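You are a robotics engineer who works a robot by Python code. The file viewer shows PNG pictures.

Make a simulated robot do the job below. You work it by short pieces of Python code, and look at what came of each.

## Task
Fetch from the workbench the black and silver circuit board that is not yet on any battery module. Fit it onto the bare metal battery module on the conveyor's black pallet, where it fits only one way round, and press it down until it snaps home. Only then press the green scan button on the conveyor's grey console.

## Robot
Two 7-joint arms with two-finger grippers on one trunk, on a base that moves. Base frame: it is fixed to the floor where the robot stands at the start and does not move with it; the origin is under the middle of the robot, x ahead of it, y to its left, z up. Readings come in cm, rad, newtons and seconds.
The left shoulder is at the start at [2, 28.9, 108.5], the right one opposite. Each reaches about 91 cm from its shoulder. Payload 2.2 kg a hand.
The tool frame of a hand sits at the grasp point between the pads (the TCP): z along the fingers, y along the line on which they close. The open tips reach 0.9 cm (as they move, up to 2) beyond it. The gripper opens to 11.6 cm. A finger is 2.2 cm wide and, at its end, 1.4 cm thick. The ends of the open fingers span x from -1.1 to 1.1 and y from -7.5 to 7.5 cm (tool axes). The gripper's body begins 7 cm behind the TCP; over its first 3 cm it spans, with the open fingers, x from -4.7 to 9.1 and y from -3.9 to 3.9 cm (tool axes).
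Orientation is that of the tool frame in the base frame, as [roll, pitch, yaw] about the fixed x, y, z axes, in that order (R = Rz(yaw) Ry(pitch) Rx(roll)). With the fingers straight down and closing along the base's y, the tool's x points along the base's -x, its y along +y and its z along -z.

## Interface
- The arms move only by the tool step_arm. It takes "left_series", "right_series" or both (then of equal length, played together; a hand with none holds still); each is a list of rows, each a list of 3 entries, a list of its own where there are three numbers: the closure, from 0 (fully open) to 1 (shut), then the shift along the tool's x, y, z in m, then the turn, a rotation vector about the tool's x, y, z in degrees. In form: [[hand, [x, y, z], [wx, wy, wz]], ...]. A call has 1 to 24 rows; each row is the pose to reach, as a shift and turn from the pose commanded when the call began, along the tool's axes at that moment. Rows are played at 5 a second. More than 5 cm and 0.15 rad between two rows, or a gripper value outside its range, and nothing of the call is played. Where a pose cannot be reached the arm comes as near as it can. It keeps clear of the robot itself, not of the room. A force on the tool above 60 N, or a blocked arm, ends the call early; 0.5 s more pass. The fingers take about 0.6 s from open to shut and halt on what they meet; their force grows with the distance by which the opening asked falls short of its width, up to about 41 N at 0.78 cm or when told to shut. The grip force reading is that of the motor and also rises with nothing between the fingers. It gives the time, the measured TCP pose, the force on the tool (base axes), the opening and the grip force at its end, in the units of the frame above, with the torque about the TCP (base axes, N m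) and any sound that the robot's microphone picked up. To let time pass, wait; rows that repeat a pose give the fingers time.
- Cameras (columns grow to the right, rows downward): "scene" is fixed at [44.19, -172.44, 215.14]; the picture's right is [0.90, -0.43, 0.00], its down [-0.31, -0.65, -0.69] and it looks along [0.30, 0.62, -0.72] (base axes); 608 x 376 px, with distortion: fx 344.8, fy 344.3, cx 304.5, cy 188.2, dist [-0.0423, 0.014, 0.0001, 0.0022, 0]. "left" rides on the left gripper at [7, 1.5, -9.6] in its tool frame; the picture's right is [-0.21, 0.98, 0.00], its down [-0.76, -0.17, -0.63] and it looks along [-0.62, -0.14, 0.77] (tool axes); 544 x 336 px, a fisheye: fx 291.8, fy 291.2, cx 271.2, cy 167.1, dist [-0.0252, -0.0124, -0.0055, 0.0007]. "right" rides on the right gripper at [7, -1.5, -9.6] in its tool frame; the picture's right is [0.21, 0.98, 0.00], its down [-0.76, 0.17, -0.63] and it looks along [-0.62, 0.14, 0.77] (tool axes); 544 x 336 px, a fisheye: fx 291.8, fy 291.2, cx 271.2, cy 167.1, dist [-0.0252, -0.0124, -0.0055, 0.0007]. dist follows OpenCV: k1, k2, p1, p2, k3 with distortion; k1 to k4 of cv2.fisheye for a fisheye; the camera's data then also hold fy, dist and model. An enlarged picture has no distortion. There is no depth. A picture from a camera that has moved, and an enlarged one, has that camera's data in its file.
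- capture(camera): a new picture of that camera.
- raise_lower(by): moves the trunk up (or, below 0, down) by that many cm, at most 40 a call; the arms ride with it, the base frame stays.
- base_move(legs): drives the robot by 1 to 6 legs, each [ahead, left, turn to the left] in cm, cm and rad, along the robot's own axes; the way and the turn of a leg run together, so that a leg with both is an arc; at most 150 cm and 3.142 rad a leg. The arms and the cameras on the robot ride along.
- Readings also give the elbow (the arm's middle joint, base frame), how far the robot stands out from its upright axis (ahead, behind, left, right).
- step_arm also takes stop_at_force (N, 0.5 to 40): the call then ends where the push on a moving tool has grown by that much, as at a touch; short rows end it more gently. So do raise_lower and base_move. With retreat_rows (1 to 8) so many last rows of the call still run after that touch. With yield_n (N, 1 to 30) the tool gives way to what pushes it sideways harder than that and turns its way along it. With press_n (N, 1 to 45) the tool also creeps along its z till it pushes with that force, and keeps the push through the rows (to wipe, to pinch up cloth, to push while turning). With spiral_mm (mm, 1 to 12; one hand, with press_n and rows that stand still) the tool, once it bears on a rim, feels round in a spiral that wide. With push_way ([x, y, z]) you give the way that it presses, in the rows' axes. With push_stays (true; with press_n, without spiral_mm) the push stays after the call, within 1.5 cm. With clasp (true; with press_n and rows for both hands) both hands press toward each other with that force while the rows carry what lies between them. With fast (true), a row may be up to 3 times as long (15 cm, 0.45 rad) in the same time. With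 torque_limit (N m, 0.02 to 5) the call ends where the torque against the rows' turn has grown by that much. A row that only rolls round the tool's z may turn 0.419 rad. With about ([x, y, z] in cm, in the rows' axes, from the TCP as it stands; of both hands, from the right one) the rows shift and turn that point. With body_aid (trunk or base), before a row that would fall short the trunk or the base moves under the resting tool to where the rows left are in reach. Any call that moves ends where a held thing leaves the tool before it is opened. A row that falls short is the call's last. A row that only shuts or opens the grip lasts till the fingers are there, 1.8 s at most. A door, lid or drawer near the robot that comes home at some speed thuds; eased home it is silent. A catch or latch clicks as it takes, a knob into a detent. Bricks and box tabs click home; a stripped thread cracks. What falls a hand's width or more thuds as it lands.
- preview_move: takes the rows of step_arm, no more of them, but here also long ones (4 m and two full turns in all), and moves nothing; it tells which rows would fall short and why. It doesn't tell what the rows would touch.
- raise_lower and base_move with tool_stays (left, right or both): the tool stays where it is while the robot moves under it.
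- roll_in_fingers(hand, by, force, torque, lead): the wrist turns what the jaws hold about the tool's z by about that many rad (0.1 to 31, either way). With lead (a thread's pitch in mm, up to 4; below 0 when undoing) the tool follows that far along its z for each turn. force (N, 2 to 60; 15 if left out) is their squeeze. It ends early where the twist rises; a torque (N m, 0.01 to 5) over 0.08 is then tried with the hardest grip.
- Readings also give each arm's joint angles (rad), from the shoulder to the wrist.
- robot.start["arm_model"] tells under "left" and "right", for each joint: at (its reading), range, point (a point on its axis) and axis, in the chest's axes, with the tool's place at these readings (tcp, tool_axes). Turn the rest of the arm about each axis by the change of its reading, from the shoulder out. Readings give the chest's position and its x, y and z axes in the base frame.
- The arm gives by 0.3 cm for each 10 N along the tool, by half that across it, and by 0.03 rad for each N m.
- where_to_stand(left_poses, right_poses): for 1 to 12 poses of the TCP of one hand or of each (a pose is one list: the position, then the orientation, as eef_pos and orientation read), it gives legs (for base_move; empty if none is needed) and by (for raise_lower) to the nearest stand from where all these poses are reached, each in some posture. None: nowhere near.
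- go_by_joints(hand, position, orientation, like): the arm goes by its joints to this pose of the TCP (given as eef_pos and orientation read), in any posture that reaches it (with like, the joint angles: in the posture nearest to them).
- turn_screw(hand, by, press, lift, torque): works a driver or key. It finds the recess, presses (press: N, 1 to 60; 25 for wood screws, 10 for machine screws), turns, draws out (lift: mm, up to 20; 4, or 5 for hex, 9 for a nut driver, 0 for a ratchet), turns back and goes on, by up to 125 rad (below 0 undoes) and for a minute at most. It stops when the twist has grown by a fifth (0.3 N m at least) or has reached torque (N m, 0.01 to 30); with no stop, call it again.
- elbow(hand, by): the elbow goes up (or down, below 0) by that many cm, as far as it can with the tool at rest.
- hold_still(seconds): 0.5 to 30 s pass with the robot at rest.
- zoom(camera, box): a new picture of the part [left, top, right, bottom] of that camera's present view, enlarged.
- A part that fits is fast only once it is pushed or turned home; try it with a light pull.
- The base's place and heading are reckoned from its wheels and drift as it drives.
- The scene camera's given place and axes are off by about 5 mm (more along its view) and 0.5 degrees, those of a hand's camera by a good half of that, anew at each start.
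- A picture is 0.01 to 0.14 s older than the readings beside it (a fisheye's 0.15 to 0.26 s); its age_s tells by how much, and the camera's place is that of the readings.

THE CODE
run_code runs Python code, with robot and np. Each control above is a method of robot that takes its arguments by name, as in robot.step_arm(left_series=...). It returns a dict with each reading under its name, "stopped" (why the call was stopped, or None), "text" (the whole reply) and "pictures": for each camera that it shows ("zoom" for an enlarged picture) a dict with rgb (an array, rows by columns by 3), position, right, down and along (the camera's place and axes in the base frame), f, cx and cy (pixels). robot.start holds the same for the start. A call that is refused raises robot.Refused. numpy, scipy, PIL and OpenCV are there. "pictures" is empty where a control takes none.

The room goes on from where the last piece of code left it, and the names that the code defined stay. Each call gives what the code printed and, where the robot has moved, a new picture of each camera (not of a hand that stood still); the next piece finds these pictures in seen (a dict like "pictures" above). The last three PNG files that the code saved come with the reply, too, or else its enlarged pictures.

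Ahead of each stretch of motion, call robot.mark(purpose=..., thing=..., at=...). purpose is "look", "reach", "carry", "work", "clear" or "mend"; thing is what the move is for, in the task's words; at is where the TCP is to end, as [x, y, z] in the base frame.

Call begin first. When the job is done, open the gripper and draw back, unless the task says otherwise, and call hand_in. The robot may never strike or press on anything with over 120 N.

Request:
begin()

```text
The code runs in /workdir/runs/start0.
time_s: 0.0
left_eef_pos: [46.29, 10.34, 119.78]
left_orientation: [3.141, 0.001, 3.141]
left_wrist_force: [0.4, 0.9, -0.1]
left_ft_torque: [-0.04, 0.02, 0.02]
left_grip_width: 11.44
left_grip_force: 0.1
left_joint angles: [2.855, -0.099, 0.403, 1.407, -0.024, -1.431, 0.419]
left_elbow: [14.84, 24.17, 142.23]
right_eef_pos: [47.35, -30.77, 120.65]
right_orientation: [3.141, -0.002, 3.14]
right_wrist_force: [-0.6, 0.1, 0.0]
right_ft_torque: [0.01, -0.02, 0.01]
right_grip_width: 11.42
right_grip_force: 0.0
right_joint angles: [2.915, 0.031, -0.012, 1.482, -0.028, -1.431, -0.016]
right_elbow: [13.0, -30.02, 143.2]
trunk travel left (down, up): [-22.8, 26.2]
robot x, y, heading: [0.1, -0.22, -0.002]
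stands out: [52.1, 27.5, 35.0, 38.3]
chest position: [0.42, -0.08, 108.4]
chest axes: [[1.0, 0.0, -0.0033], [0.0, 1.0, 0.001], [0.0033, -0.001, 1.0]]
at 0 s; pictures: scene, right, left
```

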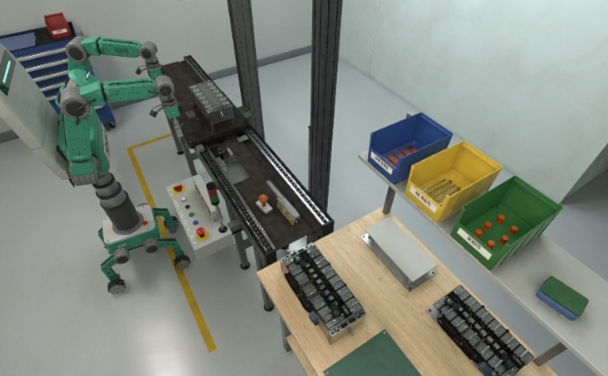

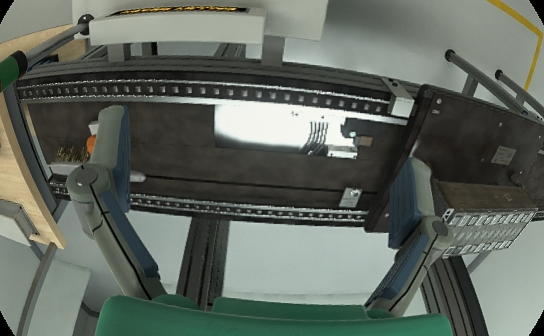

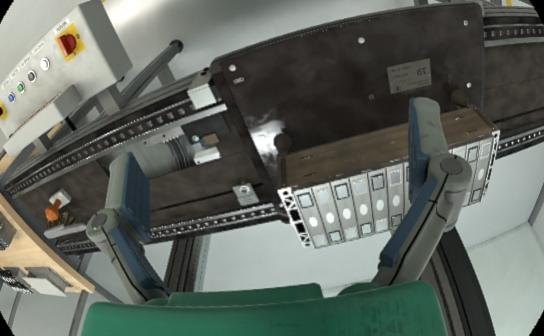

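```python
from PIL import Image
import cv2, json
def save(p,name):
    Image.fromarray(p['rgb'] if isinstance(p,dict) else p).save(name)
print(robot.start.keys())
print({k:v for k,v in robot.start['pictures']['scene'].items() if k!='rgb'})
z1=robot.zoom(camera='scene',box=[260,220,400,350])['pictures']['zoom']; save(z1,'z1.png')
print({k:v for k,v in z1.items() if k!='rgb'}, z1['rgb'].shape)
z2=robot.zoom(camera='scene',box=[410,270,550,376])['pictures']['zoom']; save(z2,'z2.png')
z3=robot.zoom(camera='scene',box=[160,55,270,150])['pictures']['zoom']; save(z3,'z3.png')
```

```text
dict_keys(['stopped', 'text', 'time_s', 'left_eef_pos', 'left_orientation', 'left_wrist_force', 'left_ft_torque', 'left_grip_width', 'left_grip_force', 'left_joint angles', 'left_elbow', 'right_eef_pos', 'right_orientation', 'right_wrist_force', 'right_ft_torque', 'right_grip_width', 'right_grip_force', 'right_joint angles', 'right_elbow', 'trunk travel left (down, up)', 'robot x, y, heading', 'stands out', 'chest position', 'chest axes', 'pictures', 'arm_model'])
{'position': array([  44.19, -172.44,  215.14]), 'right': array([ 0.9032, -0.4292,  0.    ]), 'down': array([-0.3103, -0.653 , -0.6908]), 'along': array([ 0.2965,  0.624 , -0.723 ]), 'f': 344.8, 'cx': 304.5, 'cy': 188.2, 'fy': 344.3, 'dist': array([-0.0423,  0.014 ,  0.0001,  0.0022,  0.    ]), 'model': 'radial', 'age_s': 0.049}
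{'position': array([  44.19, -172.44,  215.14]), 'right': array([ 0.9032, -0.4292,  0.    ]), 'down': array([-0.3103, -0.653 , -0.6908]), 'along': array([ 0.2965,  0.624 , -0.723 ]), 'f': 987.5, 'cx': 230.7, 'cy': -91.3, 'age_s': 0.049} (378, 608, 3)
at 0 s; pictures: z1.png, z2.png, z3.png
```

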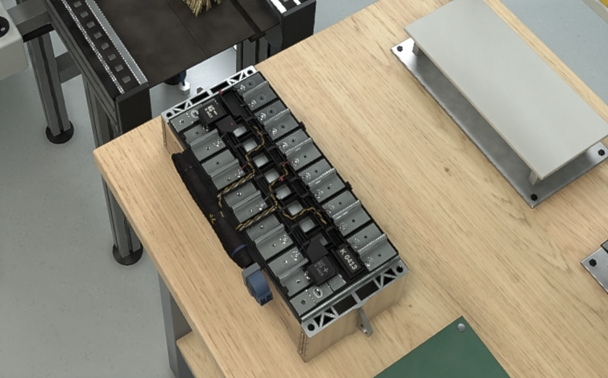

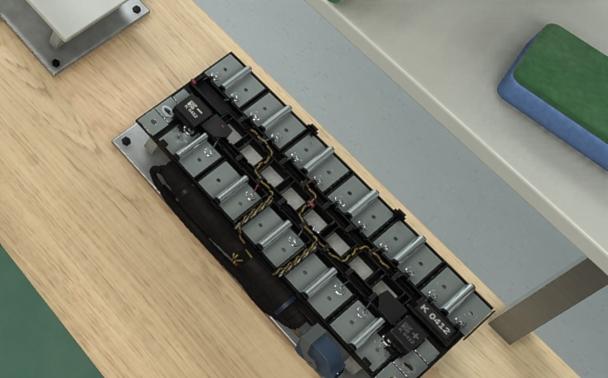

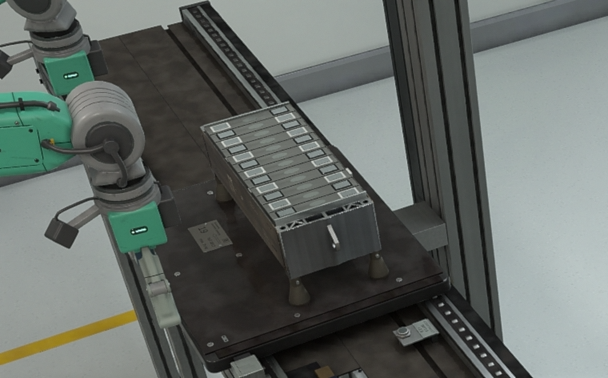

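```python
def Z(cam,box,name=None):
    z=robot.zoom(camera=cam,box=box)['pictures']['zoom']
    if name: save(z,name)
    return z
def big(p,name,s=2):
    im=Image.fromarray(p['rgb']); im.resize((int(im.width*s),int(im.height*s)),Image.LANCZOS).save(name)
za=Z('scene',[425,278,540,376]); big(za,'z1.png')
zb=Z('scene',[270,238,375,345]); big(zb,'z2.png')
zc=Z('scene',[180,73,245,133]); big(zc,'z3.png')
```

```text
at 0 s; pictures: z1.png, z2.png, z3.png
```

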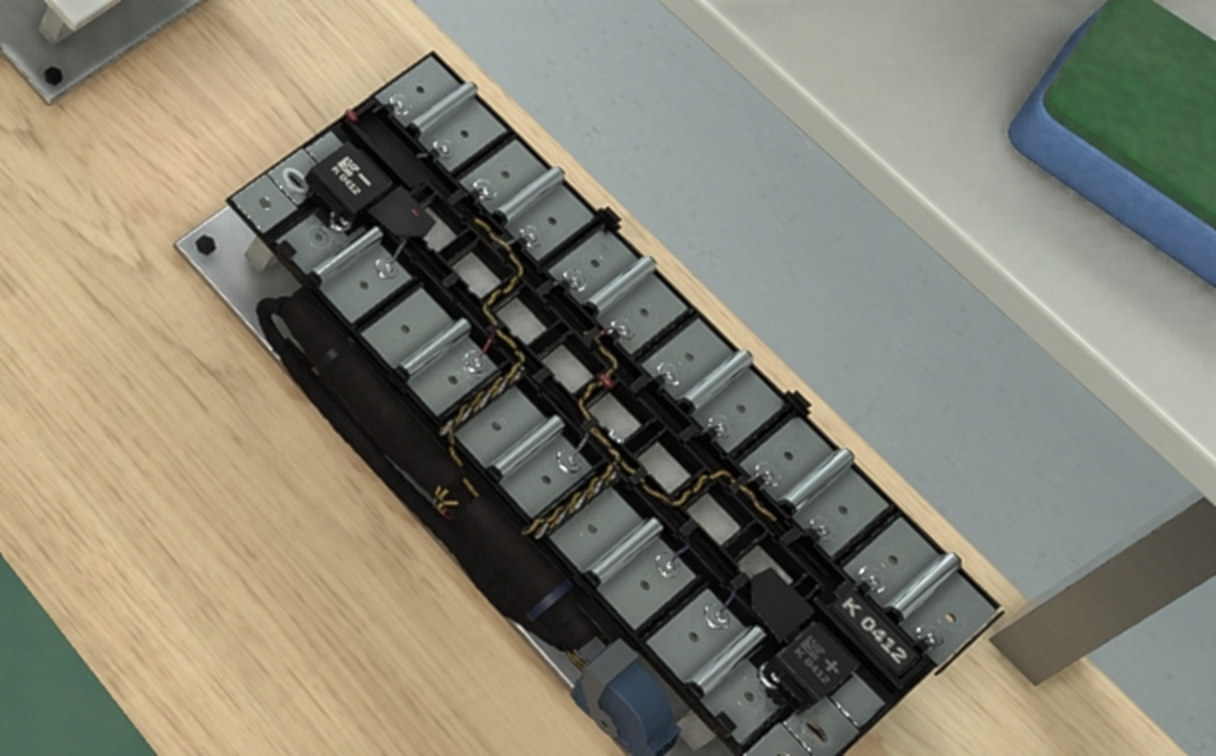

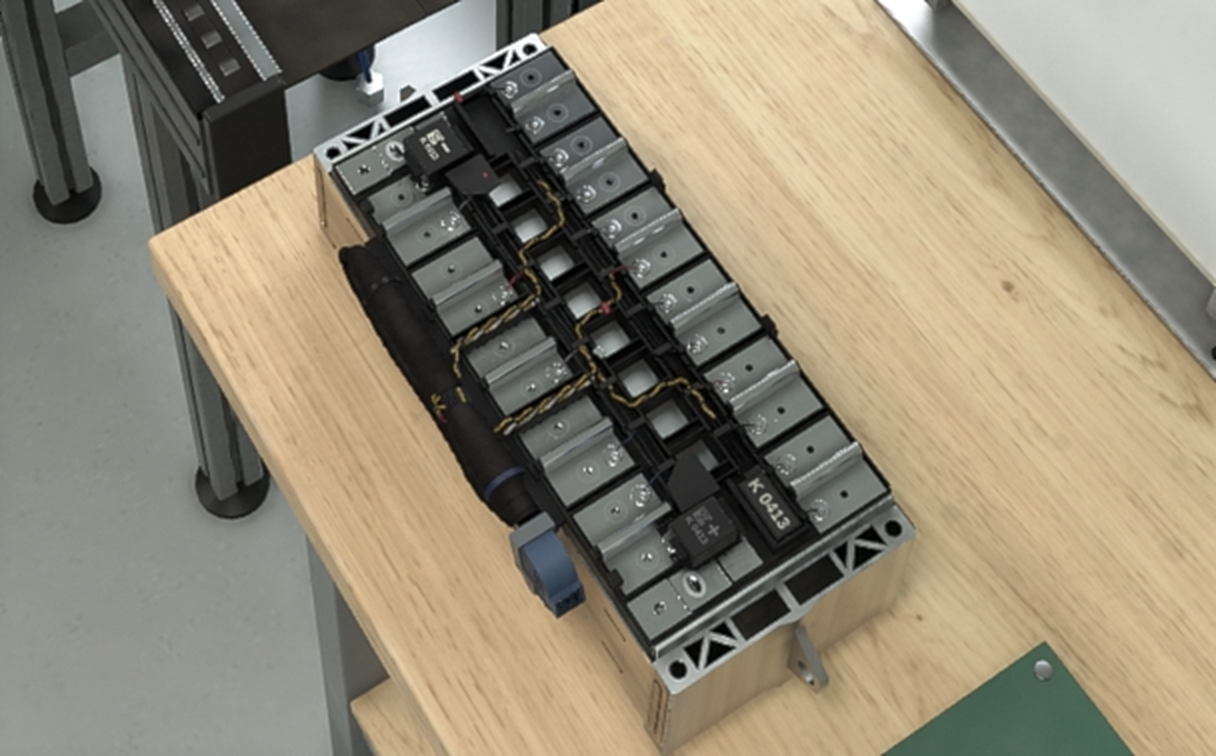

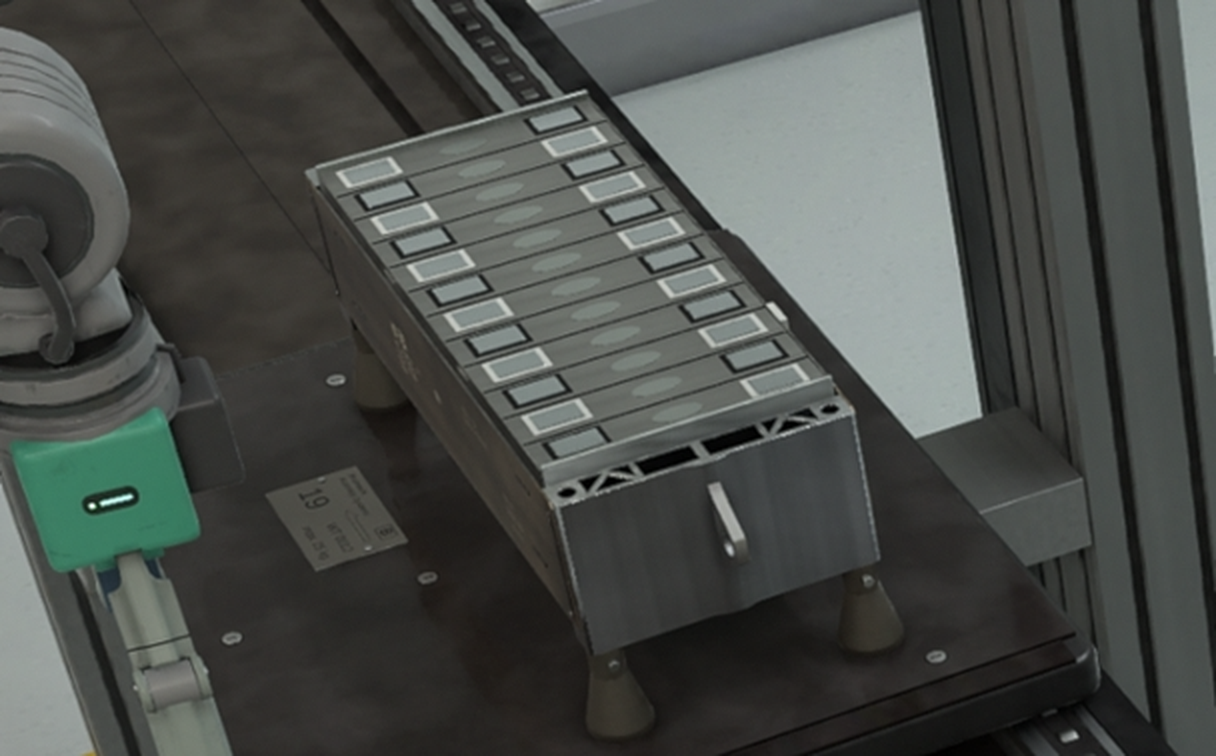

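```python
zl=Z('left',[265,90,510,260]); big(zl,'z1.png')
print({k:v for k,v in zl.items() if k!='rgb'})
zl2=Z('left',[0,0,150,140]); big(zl2,'z2.png')
zs=Z('scene',[160,170,240,260]); big(zs,'z3.png')
```

```text
{'position': array([ 39.16,  11.89, 129.36]), 'right': array([ 2.152e-01,  9.765e-01, -6.000e-04]), 'down': array([ 0.758 , -0.1667,  0.6306]), 'along': array([ 0.6157, -0.1362, -0.7761]), 'f': 448.0, 'cx': 9.8, 'cy': 252.3, 'age_s': 0.168}
at 0 s; pictures: z1.png, z2.png, z3.png
```

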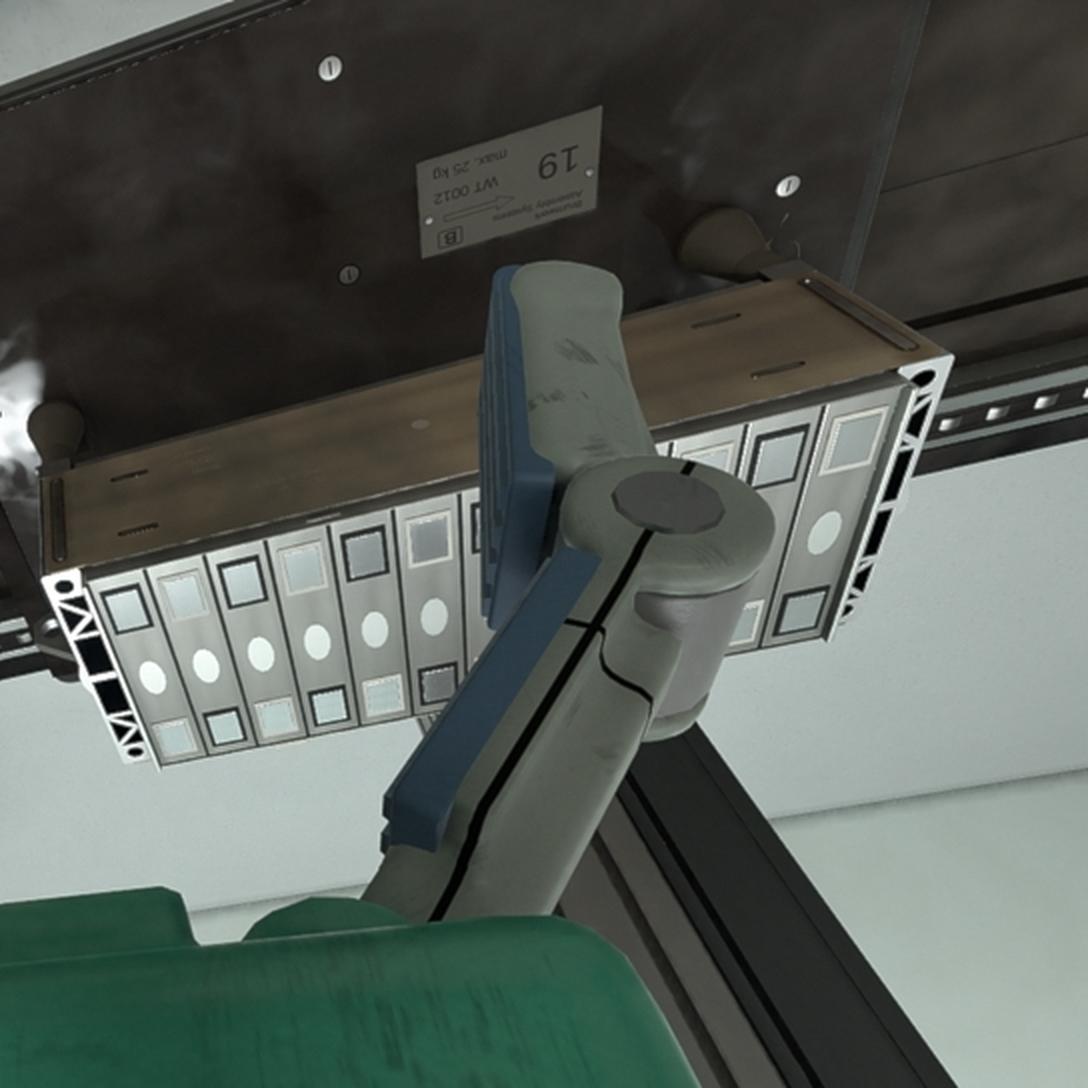

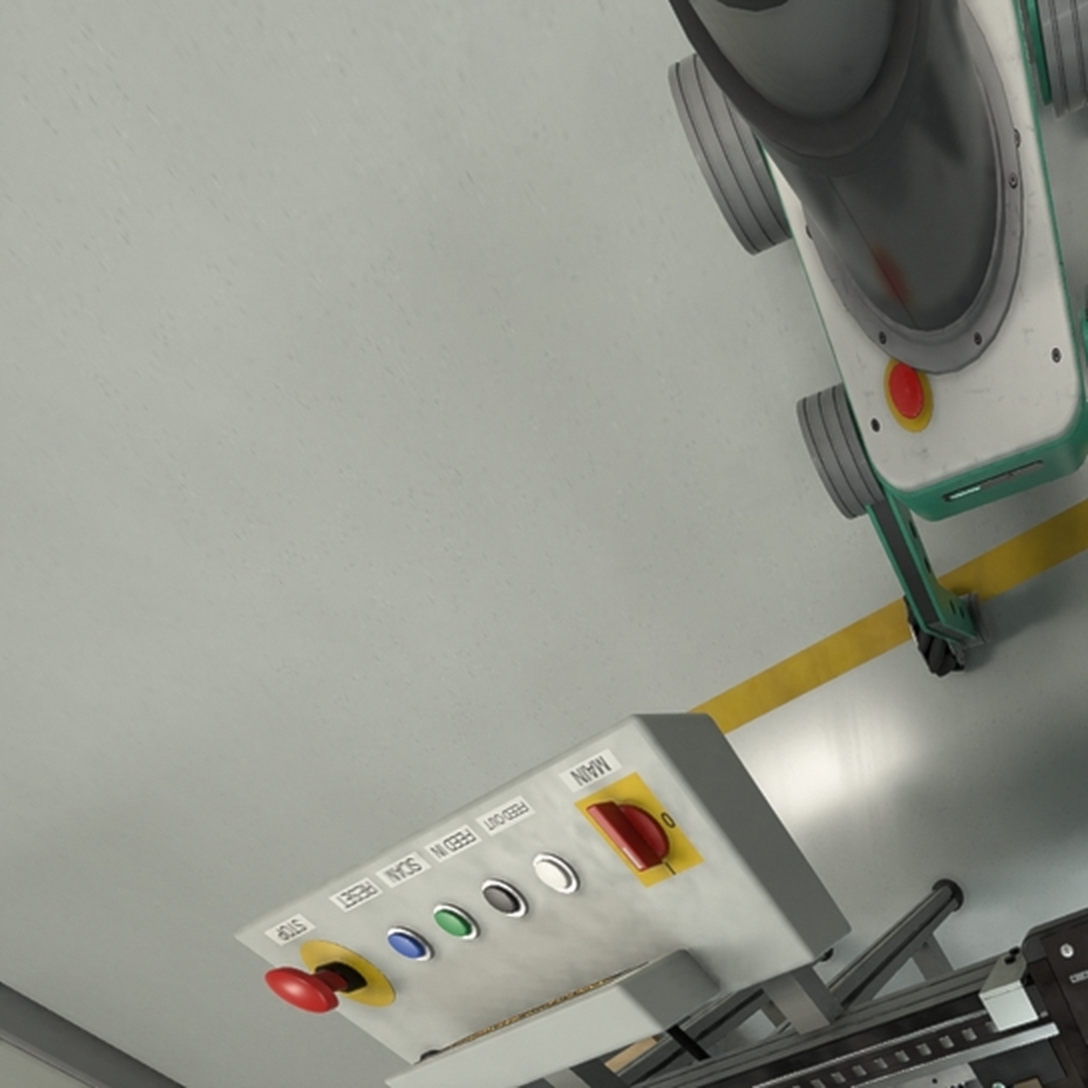

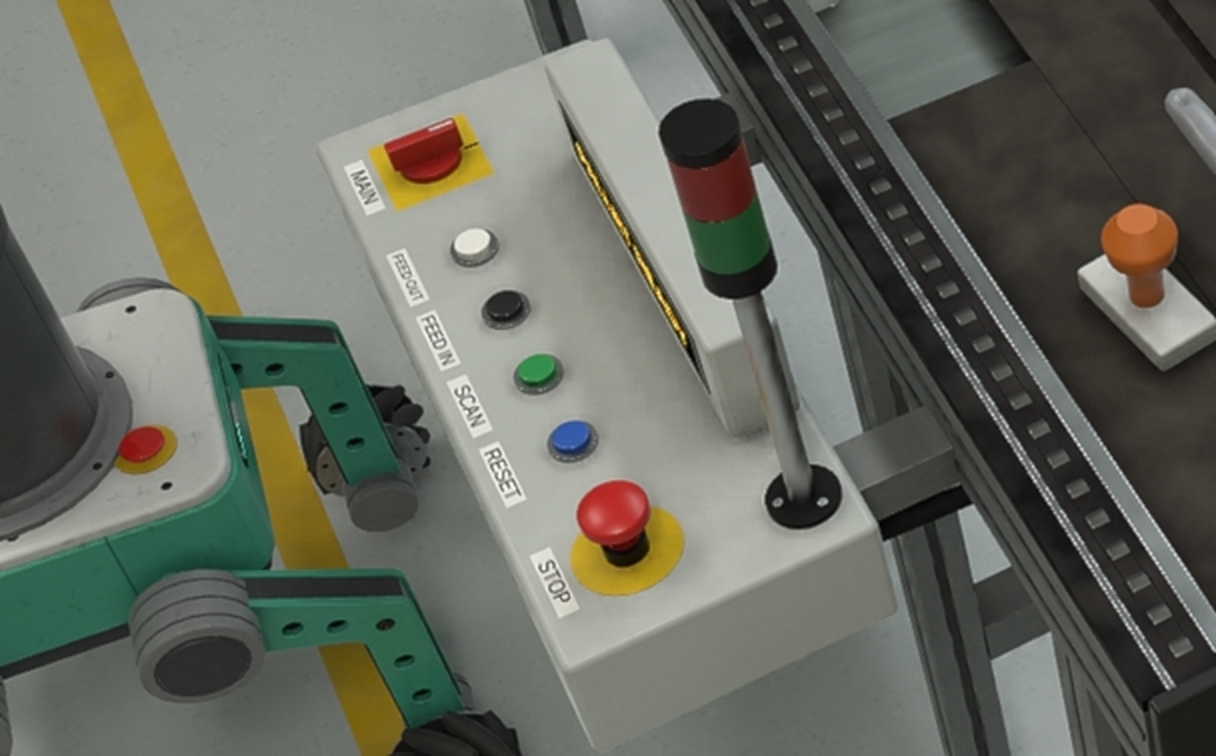

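```python
from scipy.spatial.transform import Rotation as Rot
from scipy.optimize import least_squares
np.set_printoptions(precision=3,suppress=True,linewidth=160)
def camR(p): return np.array([p['right'],p['down'],p['along']]).T
def Kof(p): return np.array([[p['f'],0,p['cx']],[0,p.get('fy',p['f']),p['cy']],[0,0,1.]])
def ray(p,u,v,s=1):
    if s!=1: u=(u+.5)/s-.5; v=(v+.5)/s-.5
    pt=np.array([[[u,v]]],float)
    m=p.get('model')
    if m is None: x=np.array([(u-p['cx'])/p['f'],(v-p['cy'])/p.get('fy',p['f'])])
    elif m=='radial': x=cv2.undistortPoints(pt,Kof(p),np.array(p['dist'],float))[0,0]
    else: x=cv2.fisheye.undistortPoints(pt,Kof(p),np.array(p['dist'],float))[0,0]
    d=camR(p)@np.array([x[0],x[1],1.]); return np.array(p['position'],float),d/np.linalg.norm(d)
def proj(p,P):
    P=np.atleast_2d(np.array(P,float)); c=(P-p['position'])@camR(p)
    m=p.get('model')
    x=c[:,0]/c[:,2]; y=c[:,1]/c[:,2]
    if m=='radial':
        k1,k2,p1,p2,k3=p['dist']; r2=x*x+y*y; g=1+k1*r2+k2*r2**2+k3*r2**3
        x,y=x*g+2*p1*x*y+p2*(r2+2*x*x), y*g+p1*(r2+2*y*y)+2*p2*x*y
    elif m is not None:
        k=p['dist']; rr=np.hypot(c[:,0],c[:,1])+1e-12; th=np.arctan2(rr,c[:,2]); td=th*(1+k[0]*th**2+k[1]*th**4+k[2]*th**6+k[3]*th**8)
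        x=c[:,0]/rr*td; y=c[:,1]/rr*td
    return np.stack([x*p['f']+p['cx'],y*p.get('fy',p['f'])+p['cy']],1)
def onz(p,u,v,z,s=1):
    o,d=ray(p,u,v,s); return o+d*(z-o[2])/d[2]
def tri(*rays):
    A=np.zeros((3,3));b=np.zeros(3)
    for o,d in rays:
        M=np.eye(3)-np.outer(d,d);A+=M;b+=M@o
    X=np.linalg.solve(A,b)
    return X,[round(float(np.linalg.norm(np.cross(X-o,d))),2) for o,d in rays]
def ortho(p,z,x0,x1,y0,y1,res=20,name=None,grid=None):
    # top view: x up, y to the left
    xs=np.arange(x1,x0,-1/res); ys=np.arange(y1,y0,-1/res)
    X,Y=np.meshgrid(xs,ys,indexing='ij')
    uv=proj(p,np.stack([X.ravel(),Y.ravel(),np.full(X.size,z)],1)).astype(np.float32)
    im=cv2.remap(p['rgb'],uv[:,0].reshape(X.shape),uv[:,1].reshape(X.shape),cv2.INTER_CUBIC)
    if grid:
        im=im.copy(); ov=im.copy()
        for x in np.arange(np.ceil(x0/grid)*grid,x1,grid):
            r=int(round((x1-x)*res)); cv2.line(ov,(0,r),(im.shape[1],r),(0,255,255),1)
        for y in np.arange(np.ceil(y0/grid)*grid,y1,grid):
            c=int(round((y1-y)*res)); cv2.line(ov,(c,0),(c,im.shape[0]),(0,255,255),1)
        im=cv2.addWeighted(im,.75,ov,.25,0)
        for x in np.arange(np.ceil(x0/grid)*grid,x1,grid):
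            cv2.putText(im,f'{x:g}',(2,int((x1-x)*res)-2),0,.45,(255,255,0),1)
        for y in np.arange(np.ceil(y0/grid)*grid,y1,grid):
            cv2.putText(im,f'{y:g}',(int((y1-y)*res)+2,12),0,.45,(255,255,0),1)
    if name: save(im,name)
    return im
S0=robot.start['pictures']
print('hole near-right',tri(ray(zc,568,493,2),ray(zl,64,586,2)))
print('hole far-right',tri(ray(zc,830,408,2),ray(zl,135,751,2)))
print('term1 near',tri(ray(zc,575,443,2),ray(zl,126,608,2)))
print('term1 far',tri(ray(zc,776,380,2),ray(zl,176,738,2)))
print('term12 near',tri(ray(zc,369,172,2),ray(zl,856,441,2)))
print('term12 far',tri(ray(zc,556,120,2),ray(zl,802,610,2)))
print('green',tri(ray(zs,538,369,2),ray(zl2,451,922,2)))
print('white',tri(ray(zs,472,242,2),ray(zl2,553,874,2)))
print('blue',tri(ray(zs,572,436,2),ray(zl2,406,944,2)))
print('console corner',tri(ray(zs,320,145,2),ray(zl2,637,715,2)))
print('console corner2',tri(ray(zs,568,670,2),ray(zl2,236,935,2)))
print('screw',tri(ray(zc,428,578,2),ray(zl,348,273,2)),tri(ray(zc,336,379,2),ray(zl,788,185,2)),tri(ray(zc,232,638,2),ray(zl,330,68,2)))
print(robot.start['arm_model'])
```

```text
hole near-right (array([67.319,  7.628, 99.979]), [0.17, 0.17])
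hole far-right (array([80.583,  9.121, 99.989]), [0.02, 0.02])
term1 near (array([ 68.486,  10.234, 100.848]), [0.13, 0.13])
term1 far (array([ 78.702,  11.417, 100.804]), [0.07, 0.07])
term12 near (array([ 65.104,  38.674, 101.296]), [0.07, 0.07])
term12 far (array([ 75.188,  40.017, 101.03 ]), [0.04, 0.04])
green (array([ 40.051, -49.275,  81.907]), [0.24, 0.24])
white (array([ 38.711, -37.272,  81.937]), [0.34, 0.34])
blue (array([ 40.712, -55.165,  81.836]), [0.23, 0.23])
console corner (array([ 31.451, -23.331,  80.773]), [0.31, 0.31])
console corner2 (array([ 36.78 , -70.567,  80.86 ]), [0.29, 0.29])
screw (array([61.501, 23.785, 86.754]), [0.22, 0.22]) (array([61.208, 43.684, 87.281]), [0.18, 0.18]) (array([51.4  , 22.927, 86.708]), [0.36, 0.36])
{'left': {'at': [2.85518, -0.09948, 0.40387, 1.40708, -0.02461, -1.43065, 0.41801], 'range': [[-1.15192, 2.96706], [-0.40143, 2.56563], [-2.56563, 2.56563], [0.03491, 2.51327], [-2.86234, 2.86234], [-2.00713, 2.00713], [-3.00197, 3.00197]], 'point': [[1.64, 21.67, 0.09], [1.64, 28.97, 0.08], [4.68, 27.89, 10.51], [14.48, 24.16, 33.94], [24.64, 19.73, 35.6], [45.33, 10.55, 32.53], [45.36, 10.54, 27.03]], 'axis': [[0.0, -1.0, 0.001], [-0.9602, 0.0003, 0.2793], [-0.2779, 0.0984, -0.9555], [0.4028, 0.915, -0.0229], [-0.9057, 0.4021, 0.1344], [-0.4059, -0.9139, -0.0014], [-0.0055, 0.0009, 1.0]], 'slides': [False, False, False, False, False, False, False], 'tcp': [45.44, 10.53, 11.77], 'tool_axes': [[-1.0, -0.0001, -0.0055], [-0.0001, 1.0, -0.0009], [0.0055, -0.0009, -1.0]]}, 'right': {'at': [2.91453, 0.03142, -0.01292, 1.48126, -0.02793, -1.43047, -0.01588], 'range': [[-1.15192, 2.96706], [-0.40143, 2.56563], [-2.56563, 2.56563], [0.03491, 2.51327], [-2.86234, 2.86234], [-2.00713, 2.00713], [-3.00197, 3.00197]], 'point': [[1.64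, -21.45, 0.13], [1.64, -28.75, 0.14], [4.06, -29.08, 10.78], [12.76, -29.9, 34.92], [23.84, -30.16, 36.57], [46.47, -30.53, 33.5], [46.5, -30.53, 28.0]], 'axis': [[0.0, -1.0, 0.001], [0.9751, -0.0002, -0.2219], [0.2218, -0.0305, 0.9746], [0.0196, 0.9994, 0.0268], [0.9908, -0.0158, -0.1343], [-0.0159, -0.9999, 0.0008], [0.0056, -0.0009, -1.0]], 'slides': [False, False, False, False, False, False, False], 'tcp': [46.59, -30.54, 12.74], 'tool_axes': [[-1.0, 0.0, -0.0056], [0.0, 1.0, -0.0009], [0.0056, -0.0009, -1.0]]}}
at 0 s; pictures: none, as the robot has not moved
```

```python
h4=onz(zl,924,377,100.2,2); print('hole near-left',h4, np.linalg.norm(h4-np.array([67.319,7.628,100])))
for z in [92,94,96,98,100,102,104]:
    H=[onz(zb,u,v,z,2) for u,v in [(678,669),(893,528),(332,152),(529,49)]]
    print(z,[round(np.linalg.norm(H[a]-H[b]),2) for a,b in [(0,1),(2,3),(0,2),(1,3)]],H[0],H[3])
ortho(zc,100.8,58,86,2,48,res=26,name='z1.png',grid=2);
ortho(zl,100.8,58,86,2,48,res=26,name='z2.png',grid=2);
```

```text
hole near-left [ 63.529  41.248 100.2  ] 33.833412239883025
92 [np.float64(13.81), np.float64(13.83), np.float64(35.52), np.float64(35.48)] [  73.104 -134.532   92.   ] [ 82.811 -97.714  92.   ]
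94 [np.float64(13.59), np.float64(13.61), np.float64(34.94), np.float64(34.9)] [  72.634 -135.147   94.   ] [ 82.184 -98.928  94.   ]
96 [np.float64(13.37), np.float64(13.38), np.float64(34.36), np.float64(34.33)] [  72.164 -135.763   96.   ] [  81.557 -100.141   96.   ]
98 [np.float64(13.14), np.float64(13.16), np.float64(33.79), np.float64(33.75)] [  71.695 -136.379   98.   ] [  80.929 -101.355   98.   ]
100 [np.float64(12.92), np.float64(12.93), np.float64(33.21), np.float64(33.17)] [  71.225 -136.994  100.   ] [  80.302 -102.569  100.   ]
102 [np.float64(12.69), np.float64(12.71), np.float64(32.63), np.float64(32.6)] [  70.756 -137.61   102.   ] [  79.675 -103.782  102.   ]
104 [np.float64(12.47), np.float64(12.48), np.float64(32.05), np.float64(32.02)] [  70.286 -138.226  104.   ] [  79.048 -104.996  104.   ]
at 0 s; pictures: z1.png, z2.png
```

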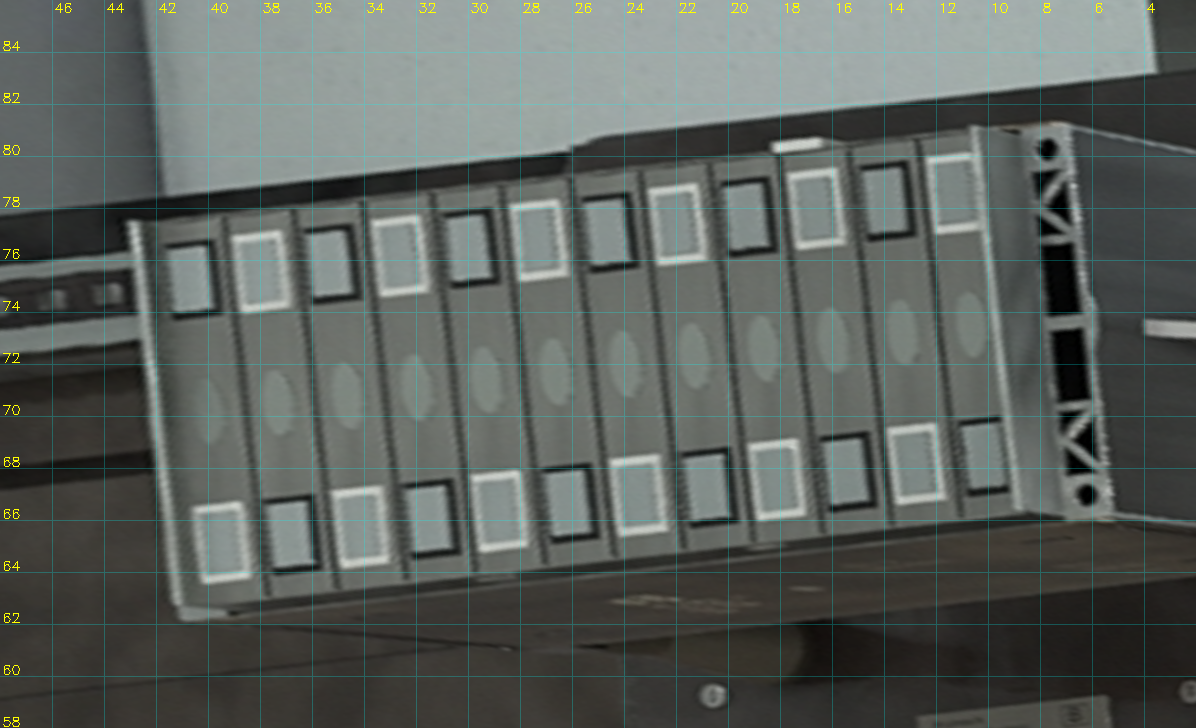

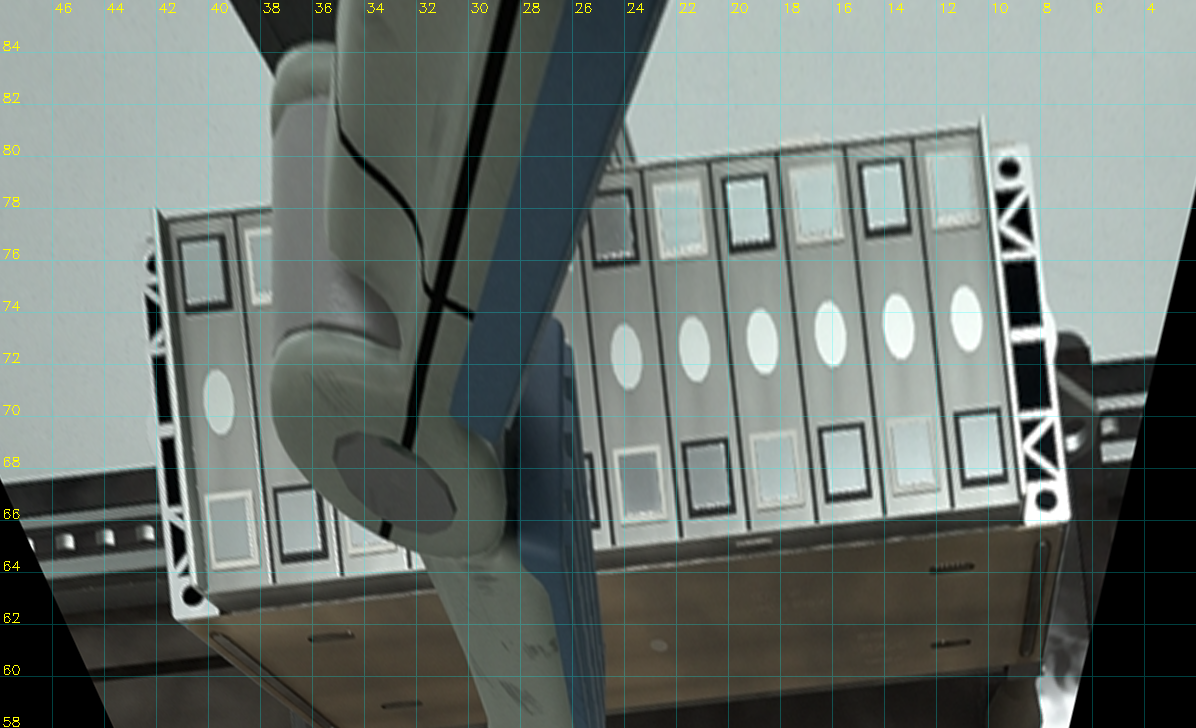

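```python
q1=Z('left',[290,150,390,215]); big(q1,'z1.png')
q2=Z('right',[430,170,544,265]); big(q2,'z2.png')
q3=Z('scene',[205,85,240,110]); print(q3['f']); 
im=Image.fromarray(q3['rgb']).crop((200,100,420,280)).resize((1100,900),Image.BICUBIC); im.save('z3.png')
```

```text
5085.4
at 0 s; pictures: z1.png, z2.png, z3.png
```

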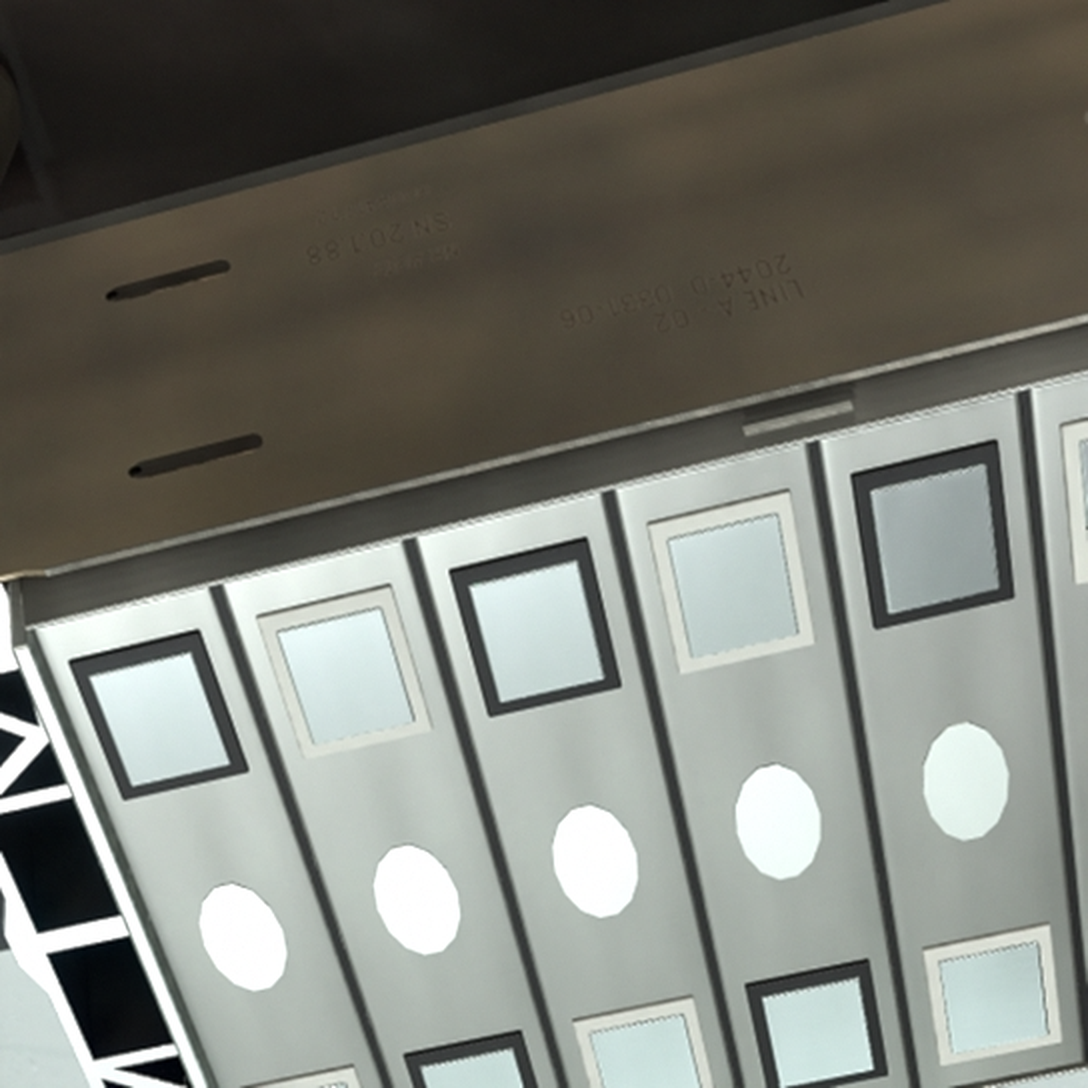

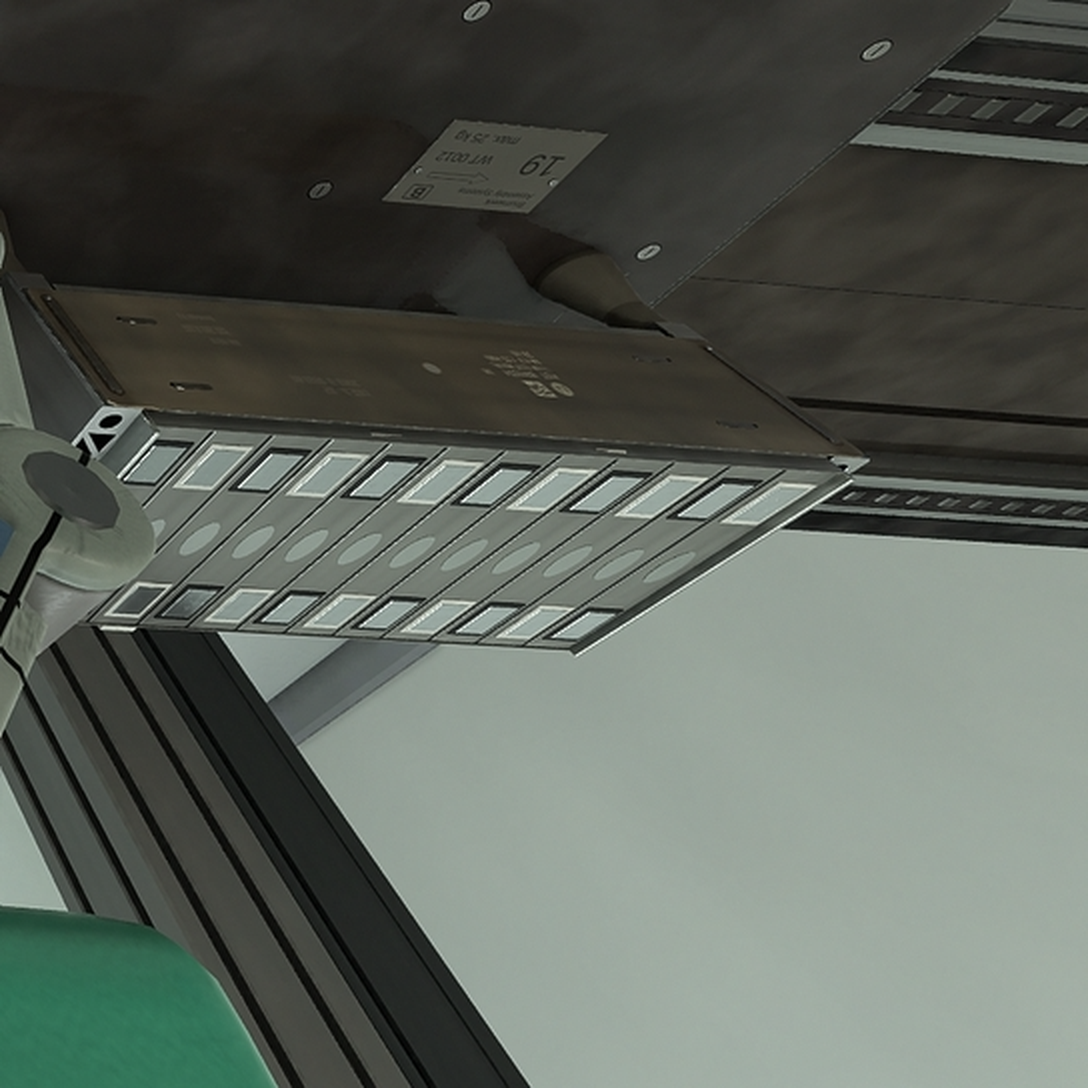

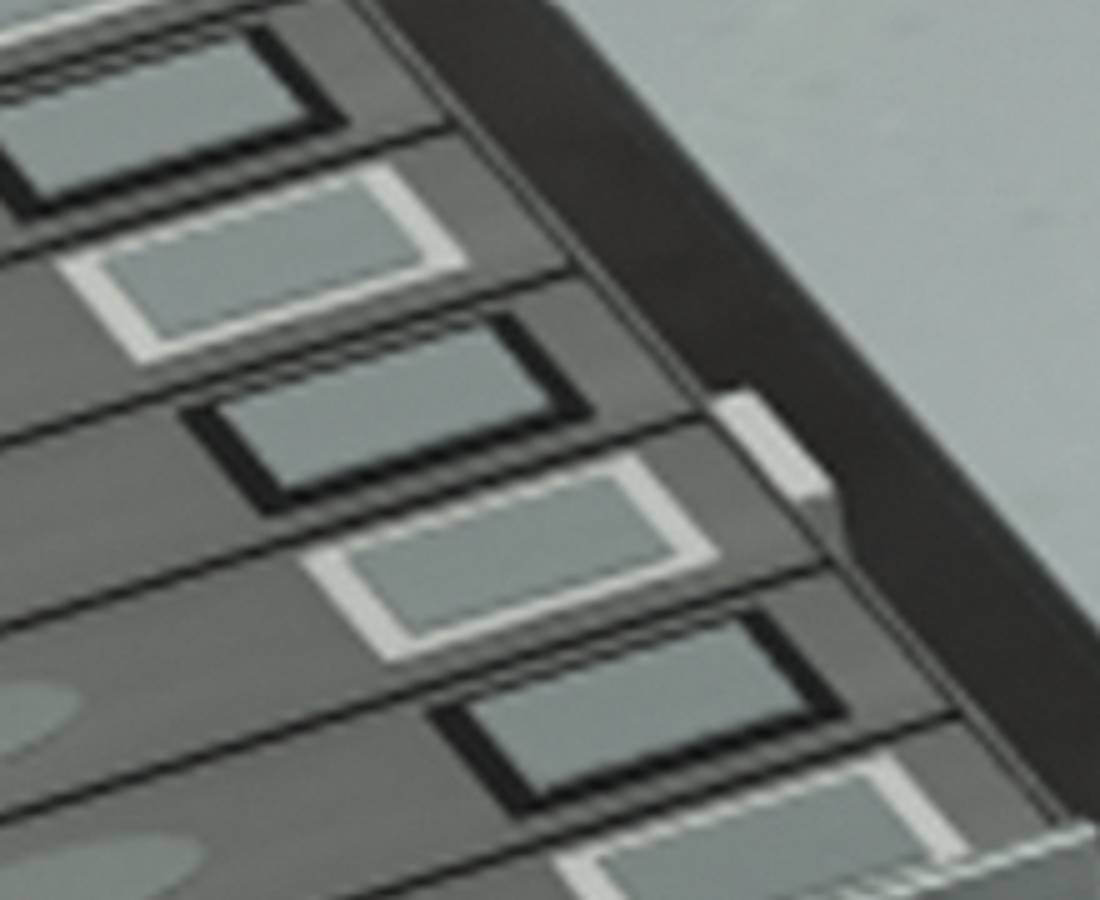

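```python
print('key',tri(ray(zc,777,311,2),ray(q2,120,628,2)))
def gam(p,name,g=0.5,s=2,crop=None):
    a=p['rgb'] if isinstance(p,dict) else p
    im=Image.fromarray((255*(a/255.)**g).astype(np.uint8))
    if crop: im=im.crop(crop)
    im.resize((int(im.width*s),int(im.height*s)),Image.LANCZOS).save(name)
q4=Z('scene',[275,250,325,300]); gam(q4,'z1.png')
q5=Z('scene',[425,295,480,350]); gam(q5,'z2.png')
q6=Z('scene',[315,280,370,335]); gam(q6,'z3.png')
```

```text
key (array([ 80.266,  16.202, 101.412]), [0.07, 0.07])
at 0 s; pictures: z1.png, z2.png, z3.png
```

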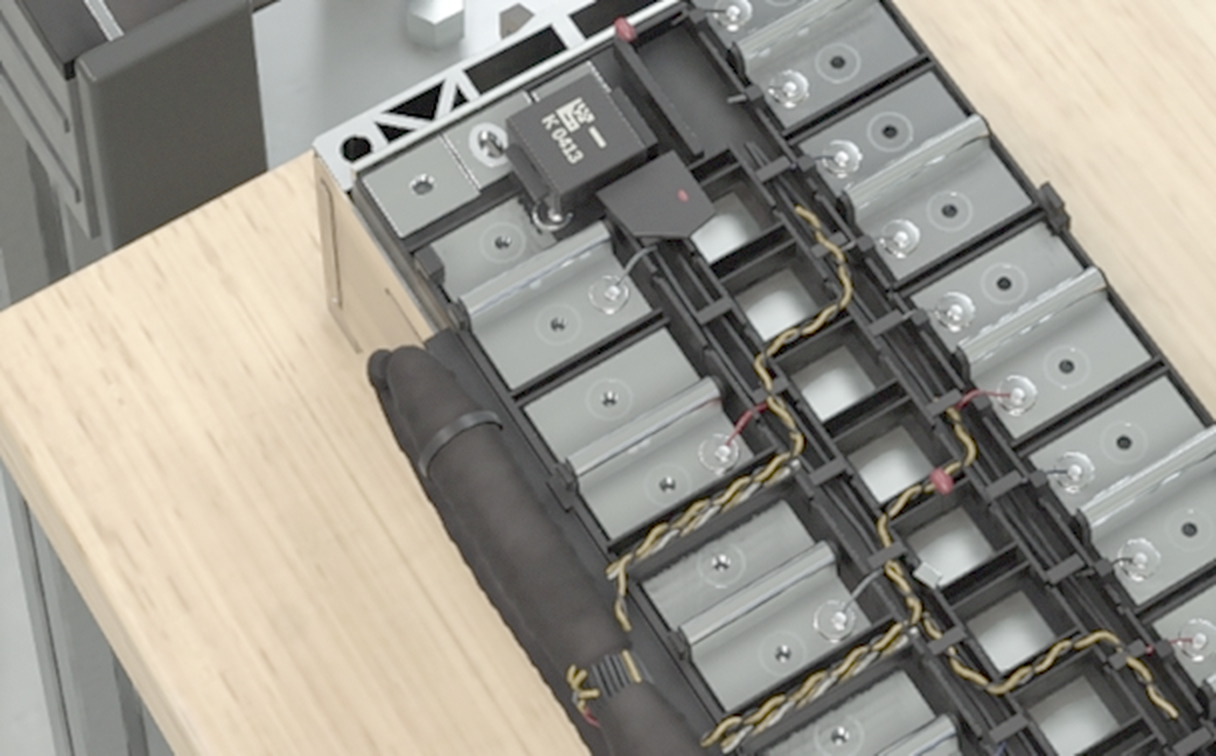

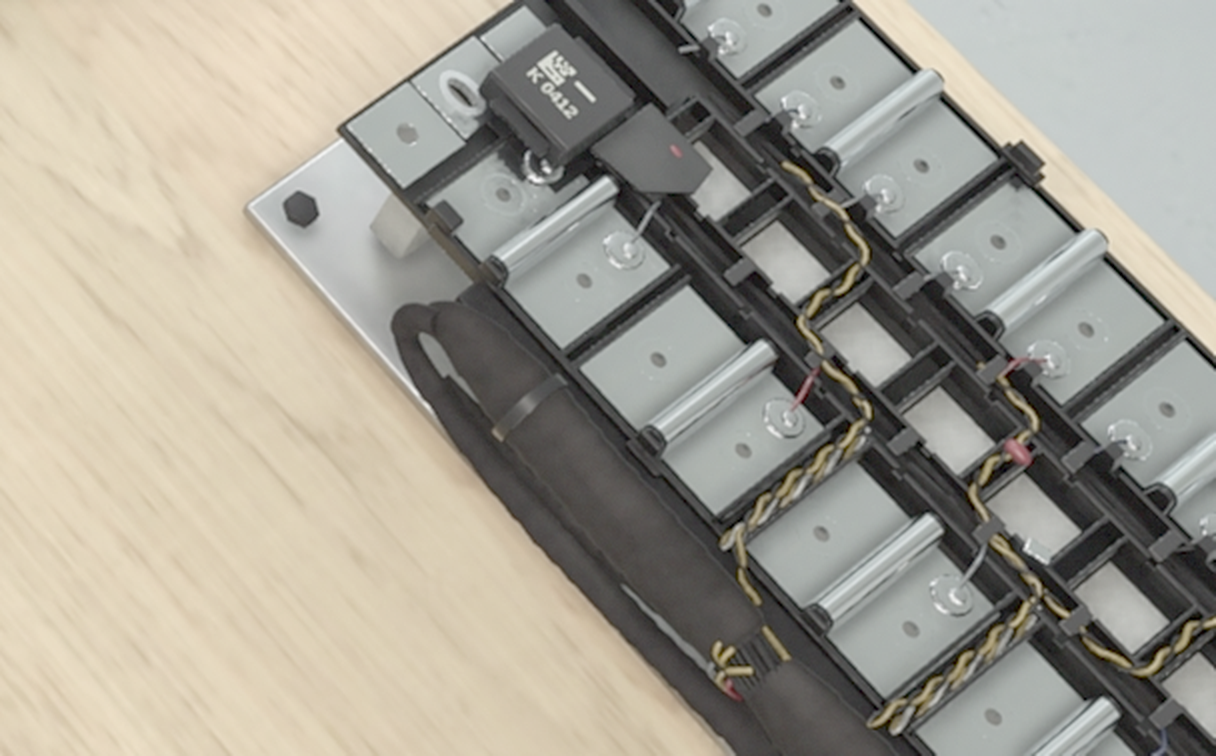

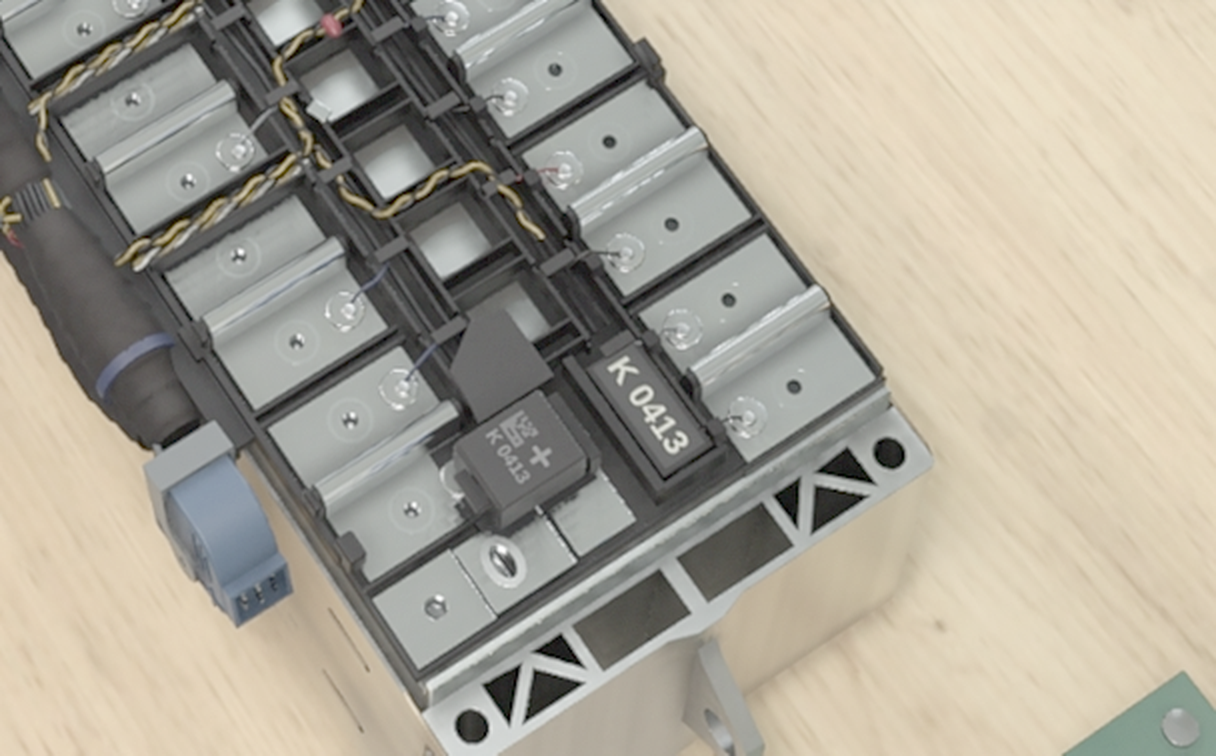

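```python
# busbar holes: far row first/last, near row first
fin=[(531,77),(844,495),(363,170),(660,608)]
loo=[(420,89),(951,618),(265,204)]
for z in [96,97,98,99,100]:
    H=[onz(zb,u,v,z,2) for u,v in fin]; print('fin',z,np.linalg.norm(H[0]-H[1]).round(2),np.linalg.norm(H[0]-H[2]).round(2),np.linalg.norm(H[2]-H[3]).round(2))
for z in [88,90,92,94,96,98]:
    H=[onz(za,u,v,z,2) for u,v in loo]; print('loose',z,np.linalg.norm(H[0]-H[1]).round(2),np.linalg.norm(H[0]-H[2]).round(2),H)
sc=S0['scene']
for z in [85,87]:
    print(z,[onz(sc,u,v,z) for u,v in [(257,272),(316,375),(381,208),(540,365)]])
print('floor line',onz(sc,212,350,0),onz(sc,130,150,0))
ortho(sc,86,0,160,-200,70,res=4.5,name='z1.png',grid=10);
ortho(zb,98.3,62,90,-142,-96,res=26,name='z2.png',grid=2);
ortho(za,93,98,126,-190,-144,res=26,name='z3.png',grid=2);
```

```text
fin 96 29.91 11.51 29.48
fin 97 29.66 11.41 29.23
fin 98 29.41 11.31 28.98
fin 99 29.16 11.22 28.74
fin 100 28.91 11.12 28.49
loose 88 31.11 11.9 [array([ 127.866, -140.002,   88.   ]), array([ 131.342, -170.92 ,   88.   ]), array([ 116.061, -141.496,   88.   ])]
loose 90 30.62 11.71 [array([ 126.55 , -140.513,   90.   ]), array([ 129.971, -170.944,   90.   ]), array([ 114.93 , -141.983,   90.   ])]
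loose 92 30.13 11.53 [array([ 125.233, -141.023,   92.   ]), array([ 128.6  , -170.968,   92.   ]), array([ 113.799, -142.469,   92.   ])]
loose 94 29.64 11.34 [array([ 123.917, -141.533,   94.   ]), array([ 127.229, -170.992,   94.   ]), array([ 112.669, -142.956,   94.   ])]
loose 96 29.15 11.15 [array([ 122.601, -142.044,   96.   ]), array([ 125.858, -171.016,   96.   ]), array([ 111.538, -143.443,   96.   ])]
loose 98 28.67 10.96 [array([ 121.285, -142.554,   98.   ]), array([ 124.487, -171.04 ,   98.   ]), array([ 110.408, -143.93 ,   98.   ])]
85 [array([ 58.146, -95.987,  85.   ]), array([  62.624, -142.738,   85.   ]), array([125.942, -88.648,  85.   ]), array([ 135.602, -174.489,   85.   ])]
87 [array([ 57.931, -97.162,  87.   ]), array([  62.341, -143.195,   87.   ]), array([124.686, -89.936,  87.   ]), array([ 134.197, -174.457,   87.   ])]
floor line [ 24.316 -84.452   0.   ] [  0.104 133.51    0.   ]
at 0 s; pictures: z1.png, z2.png, z3.png
```

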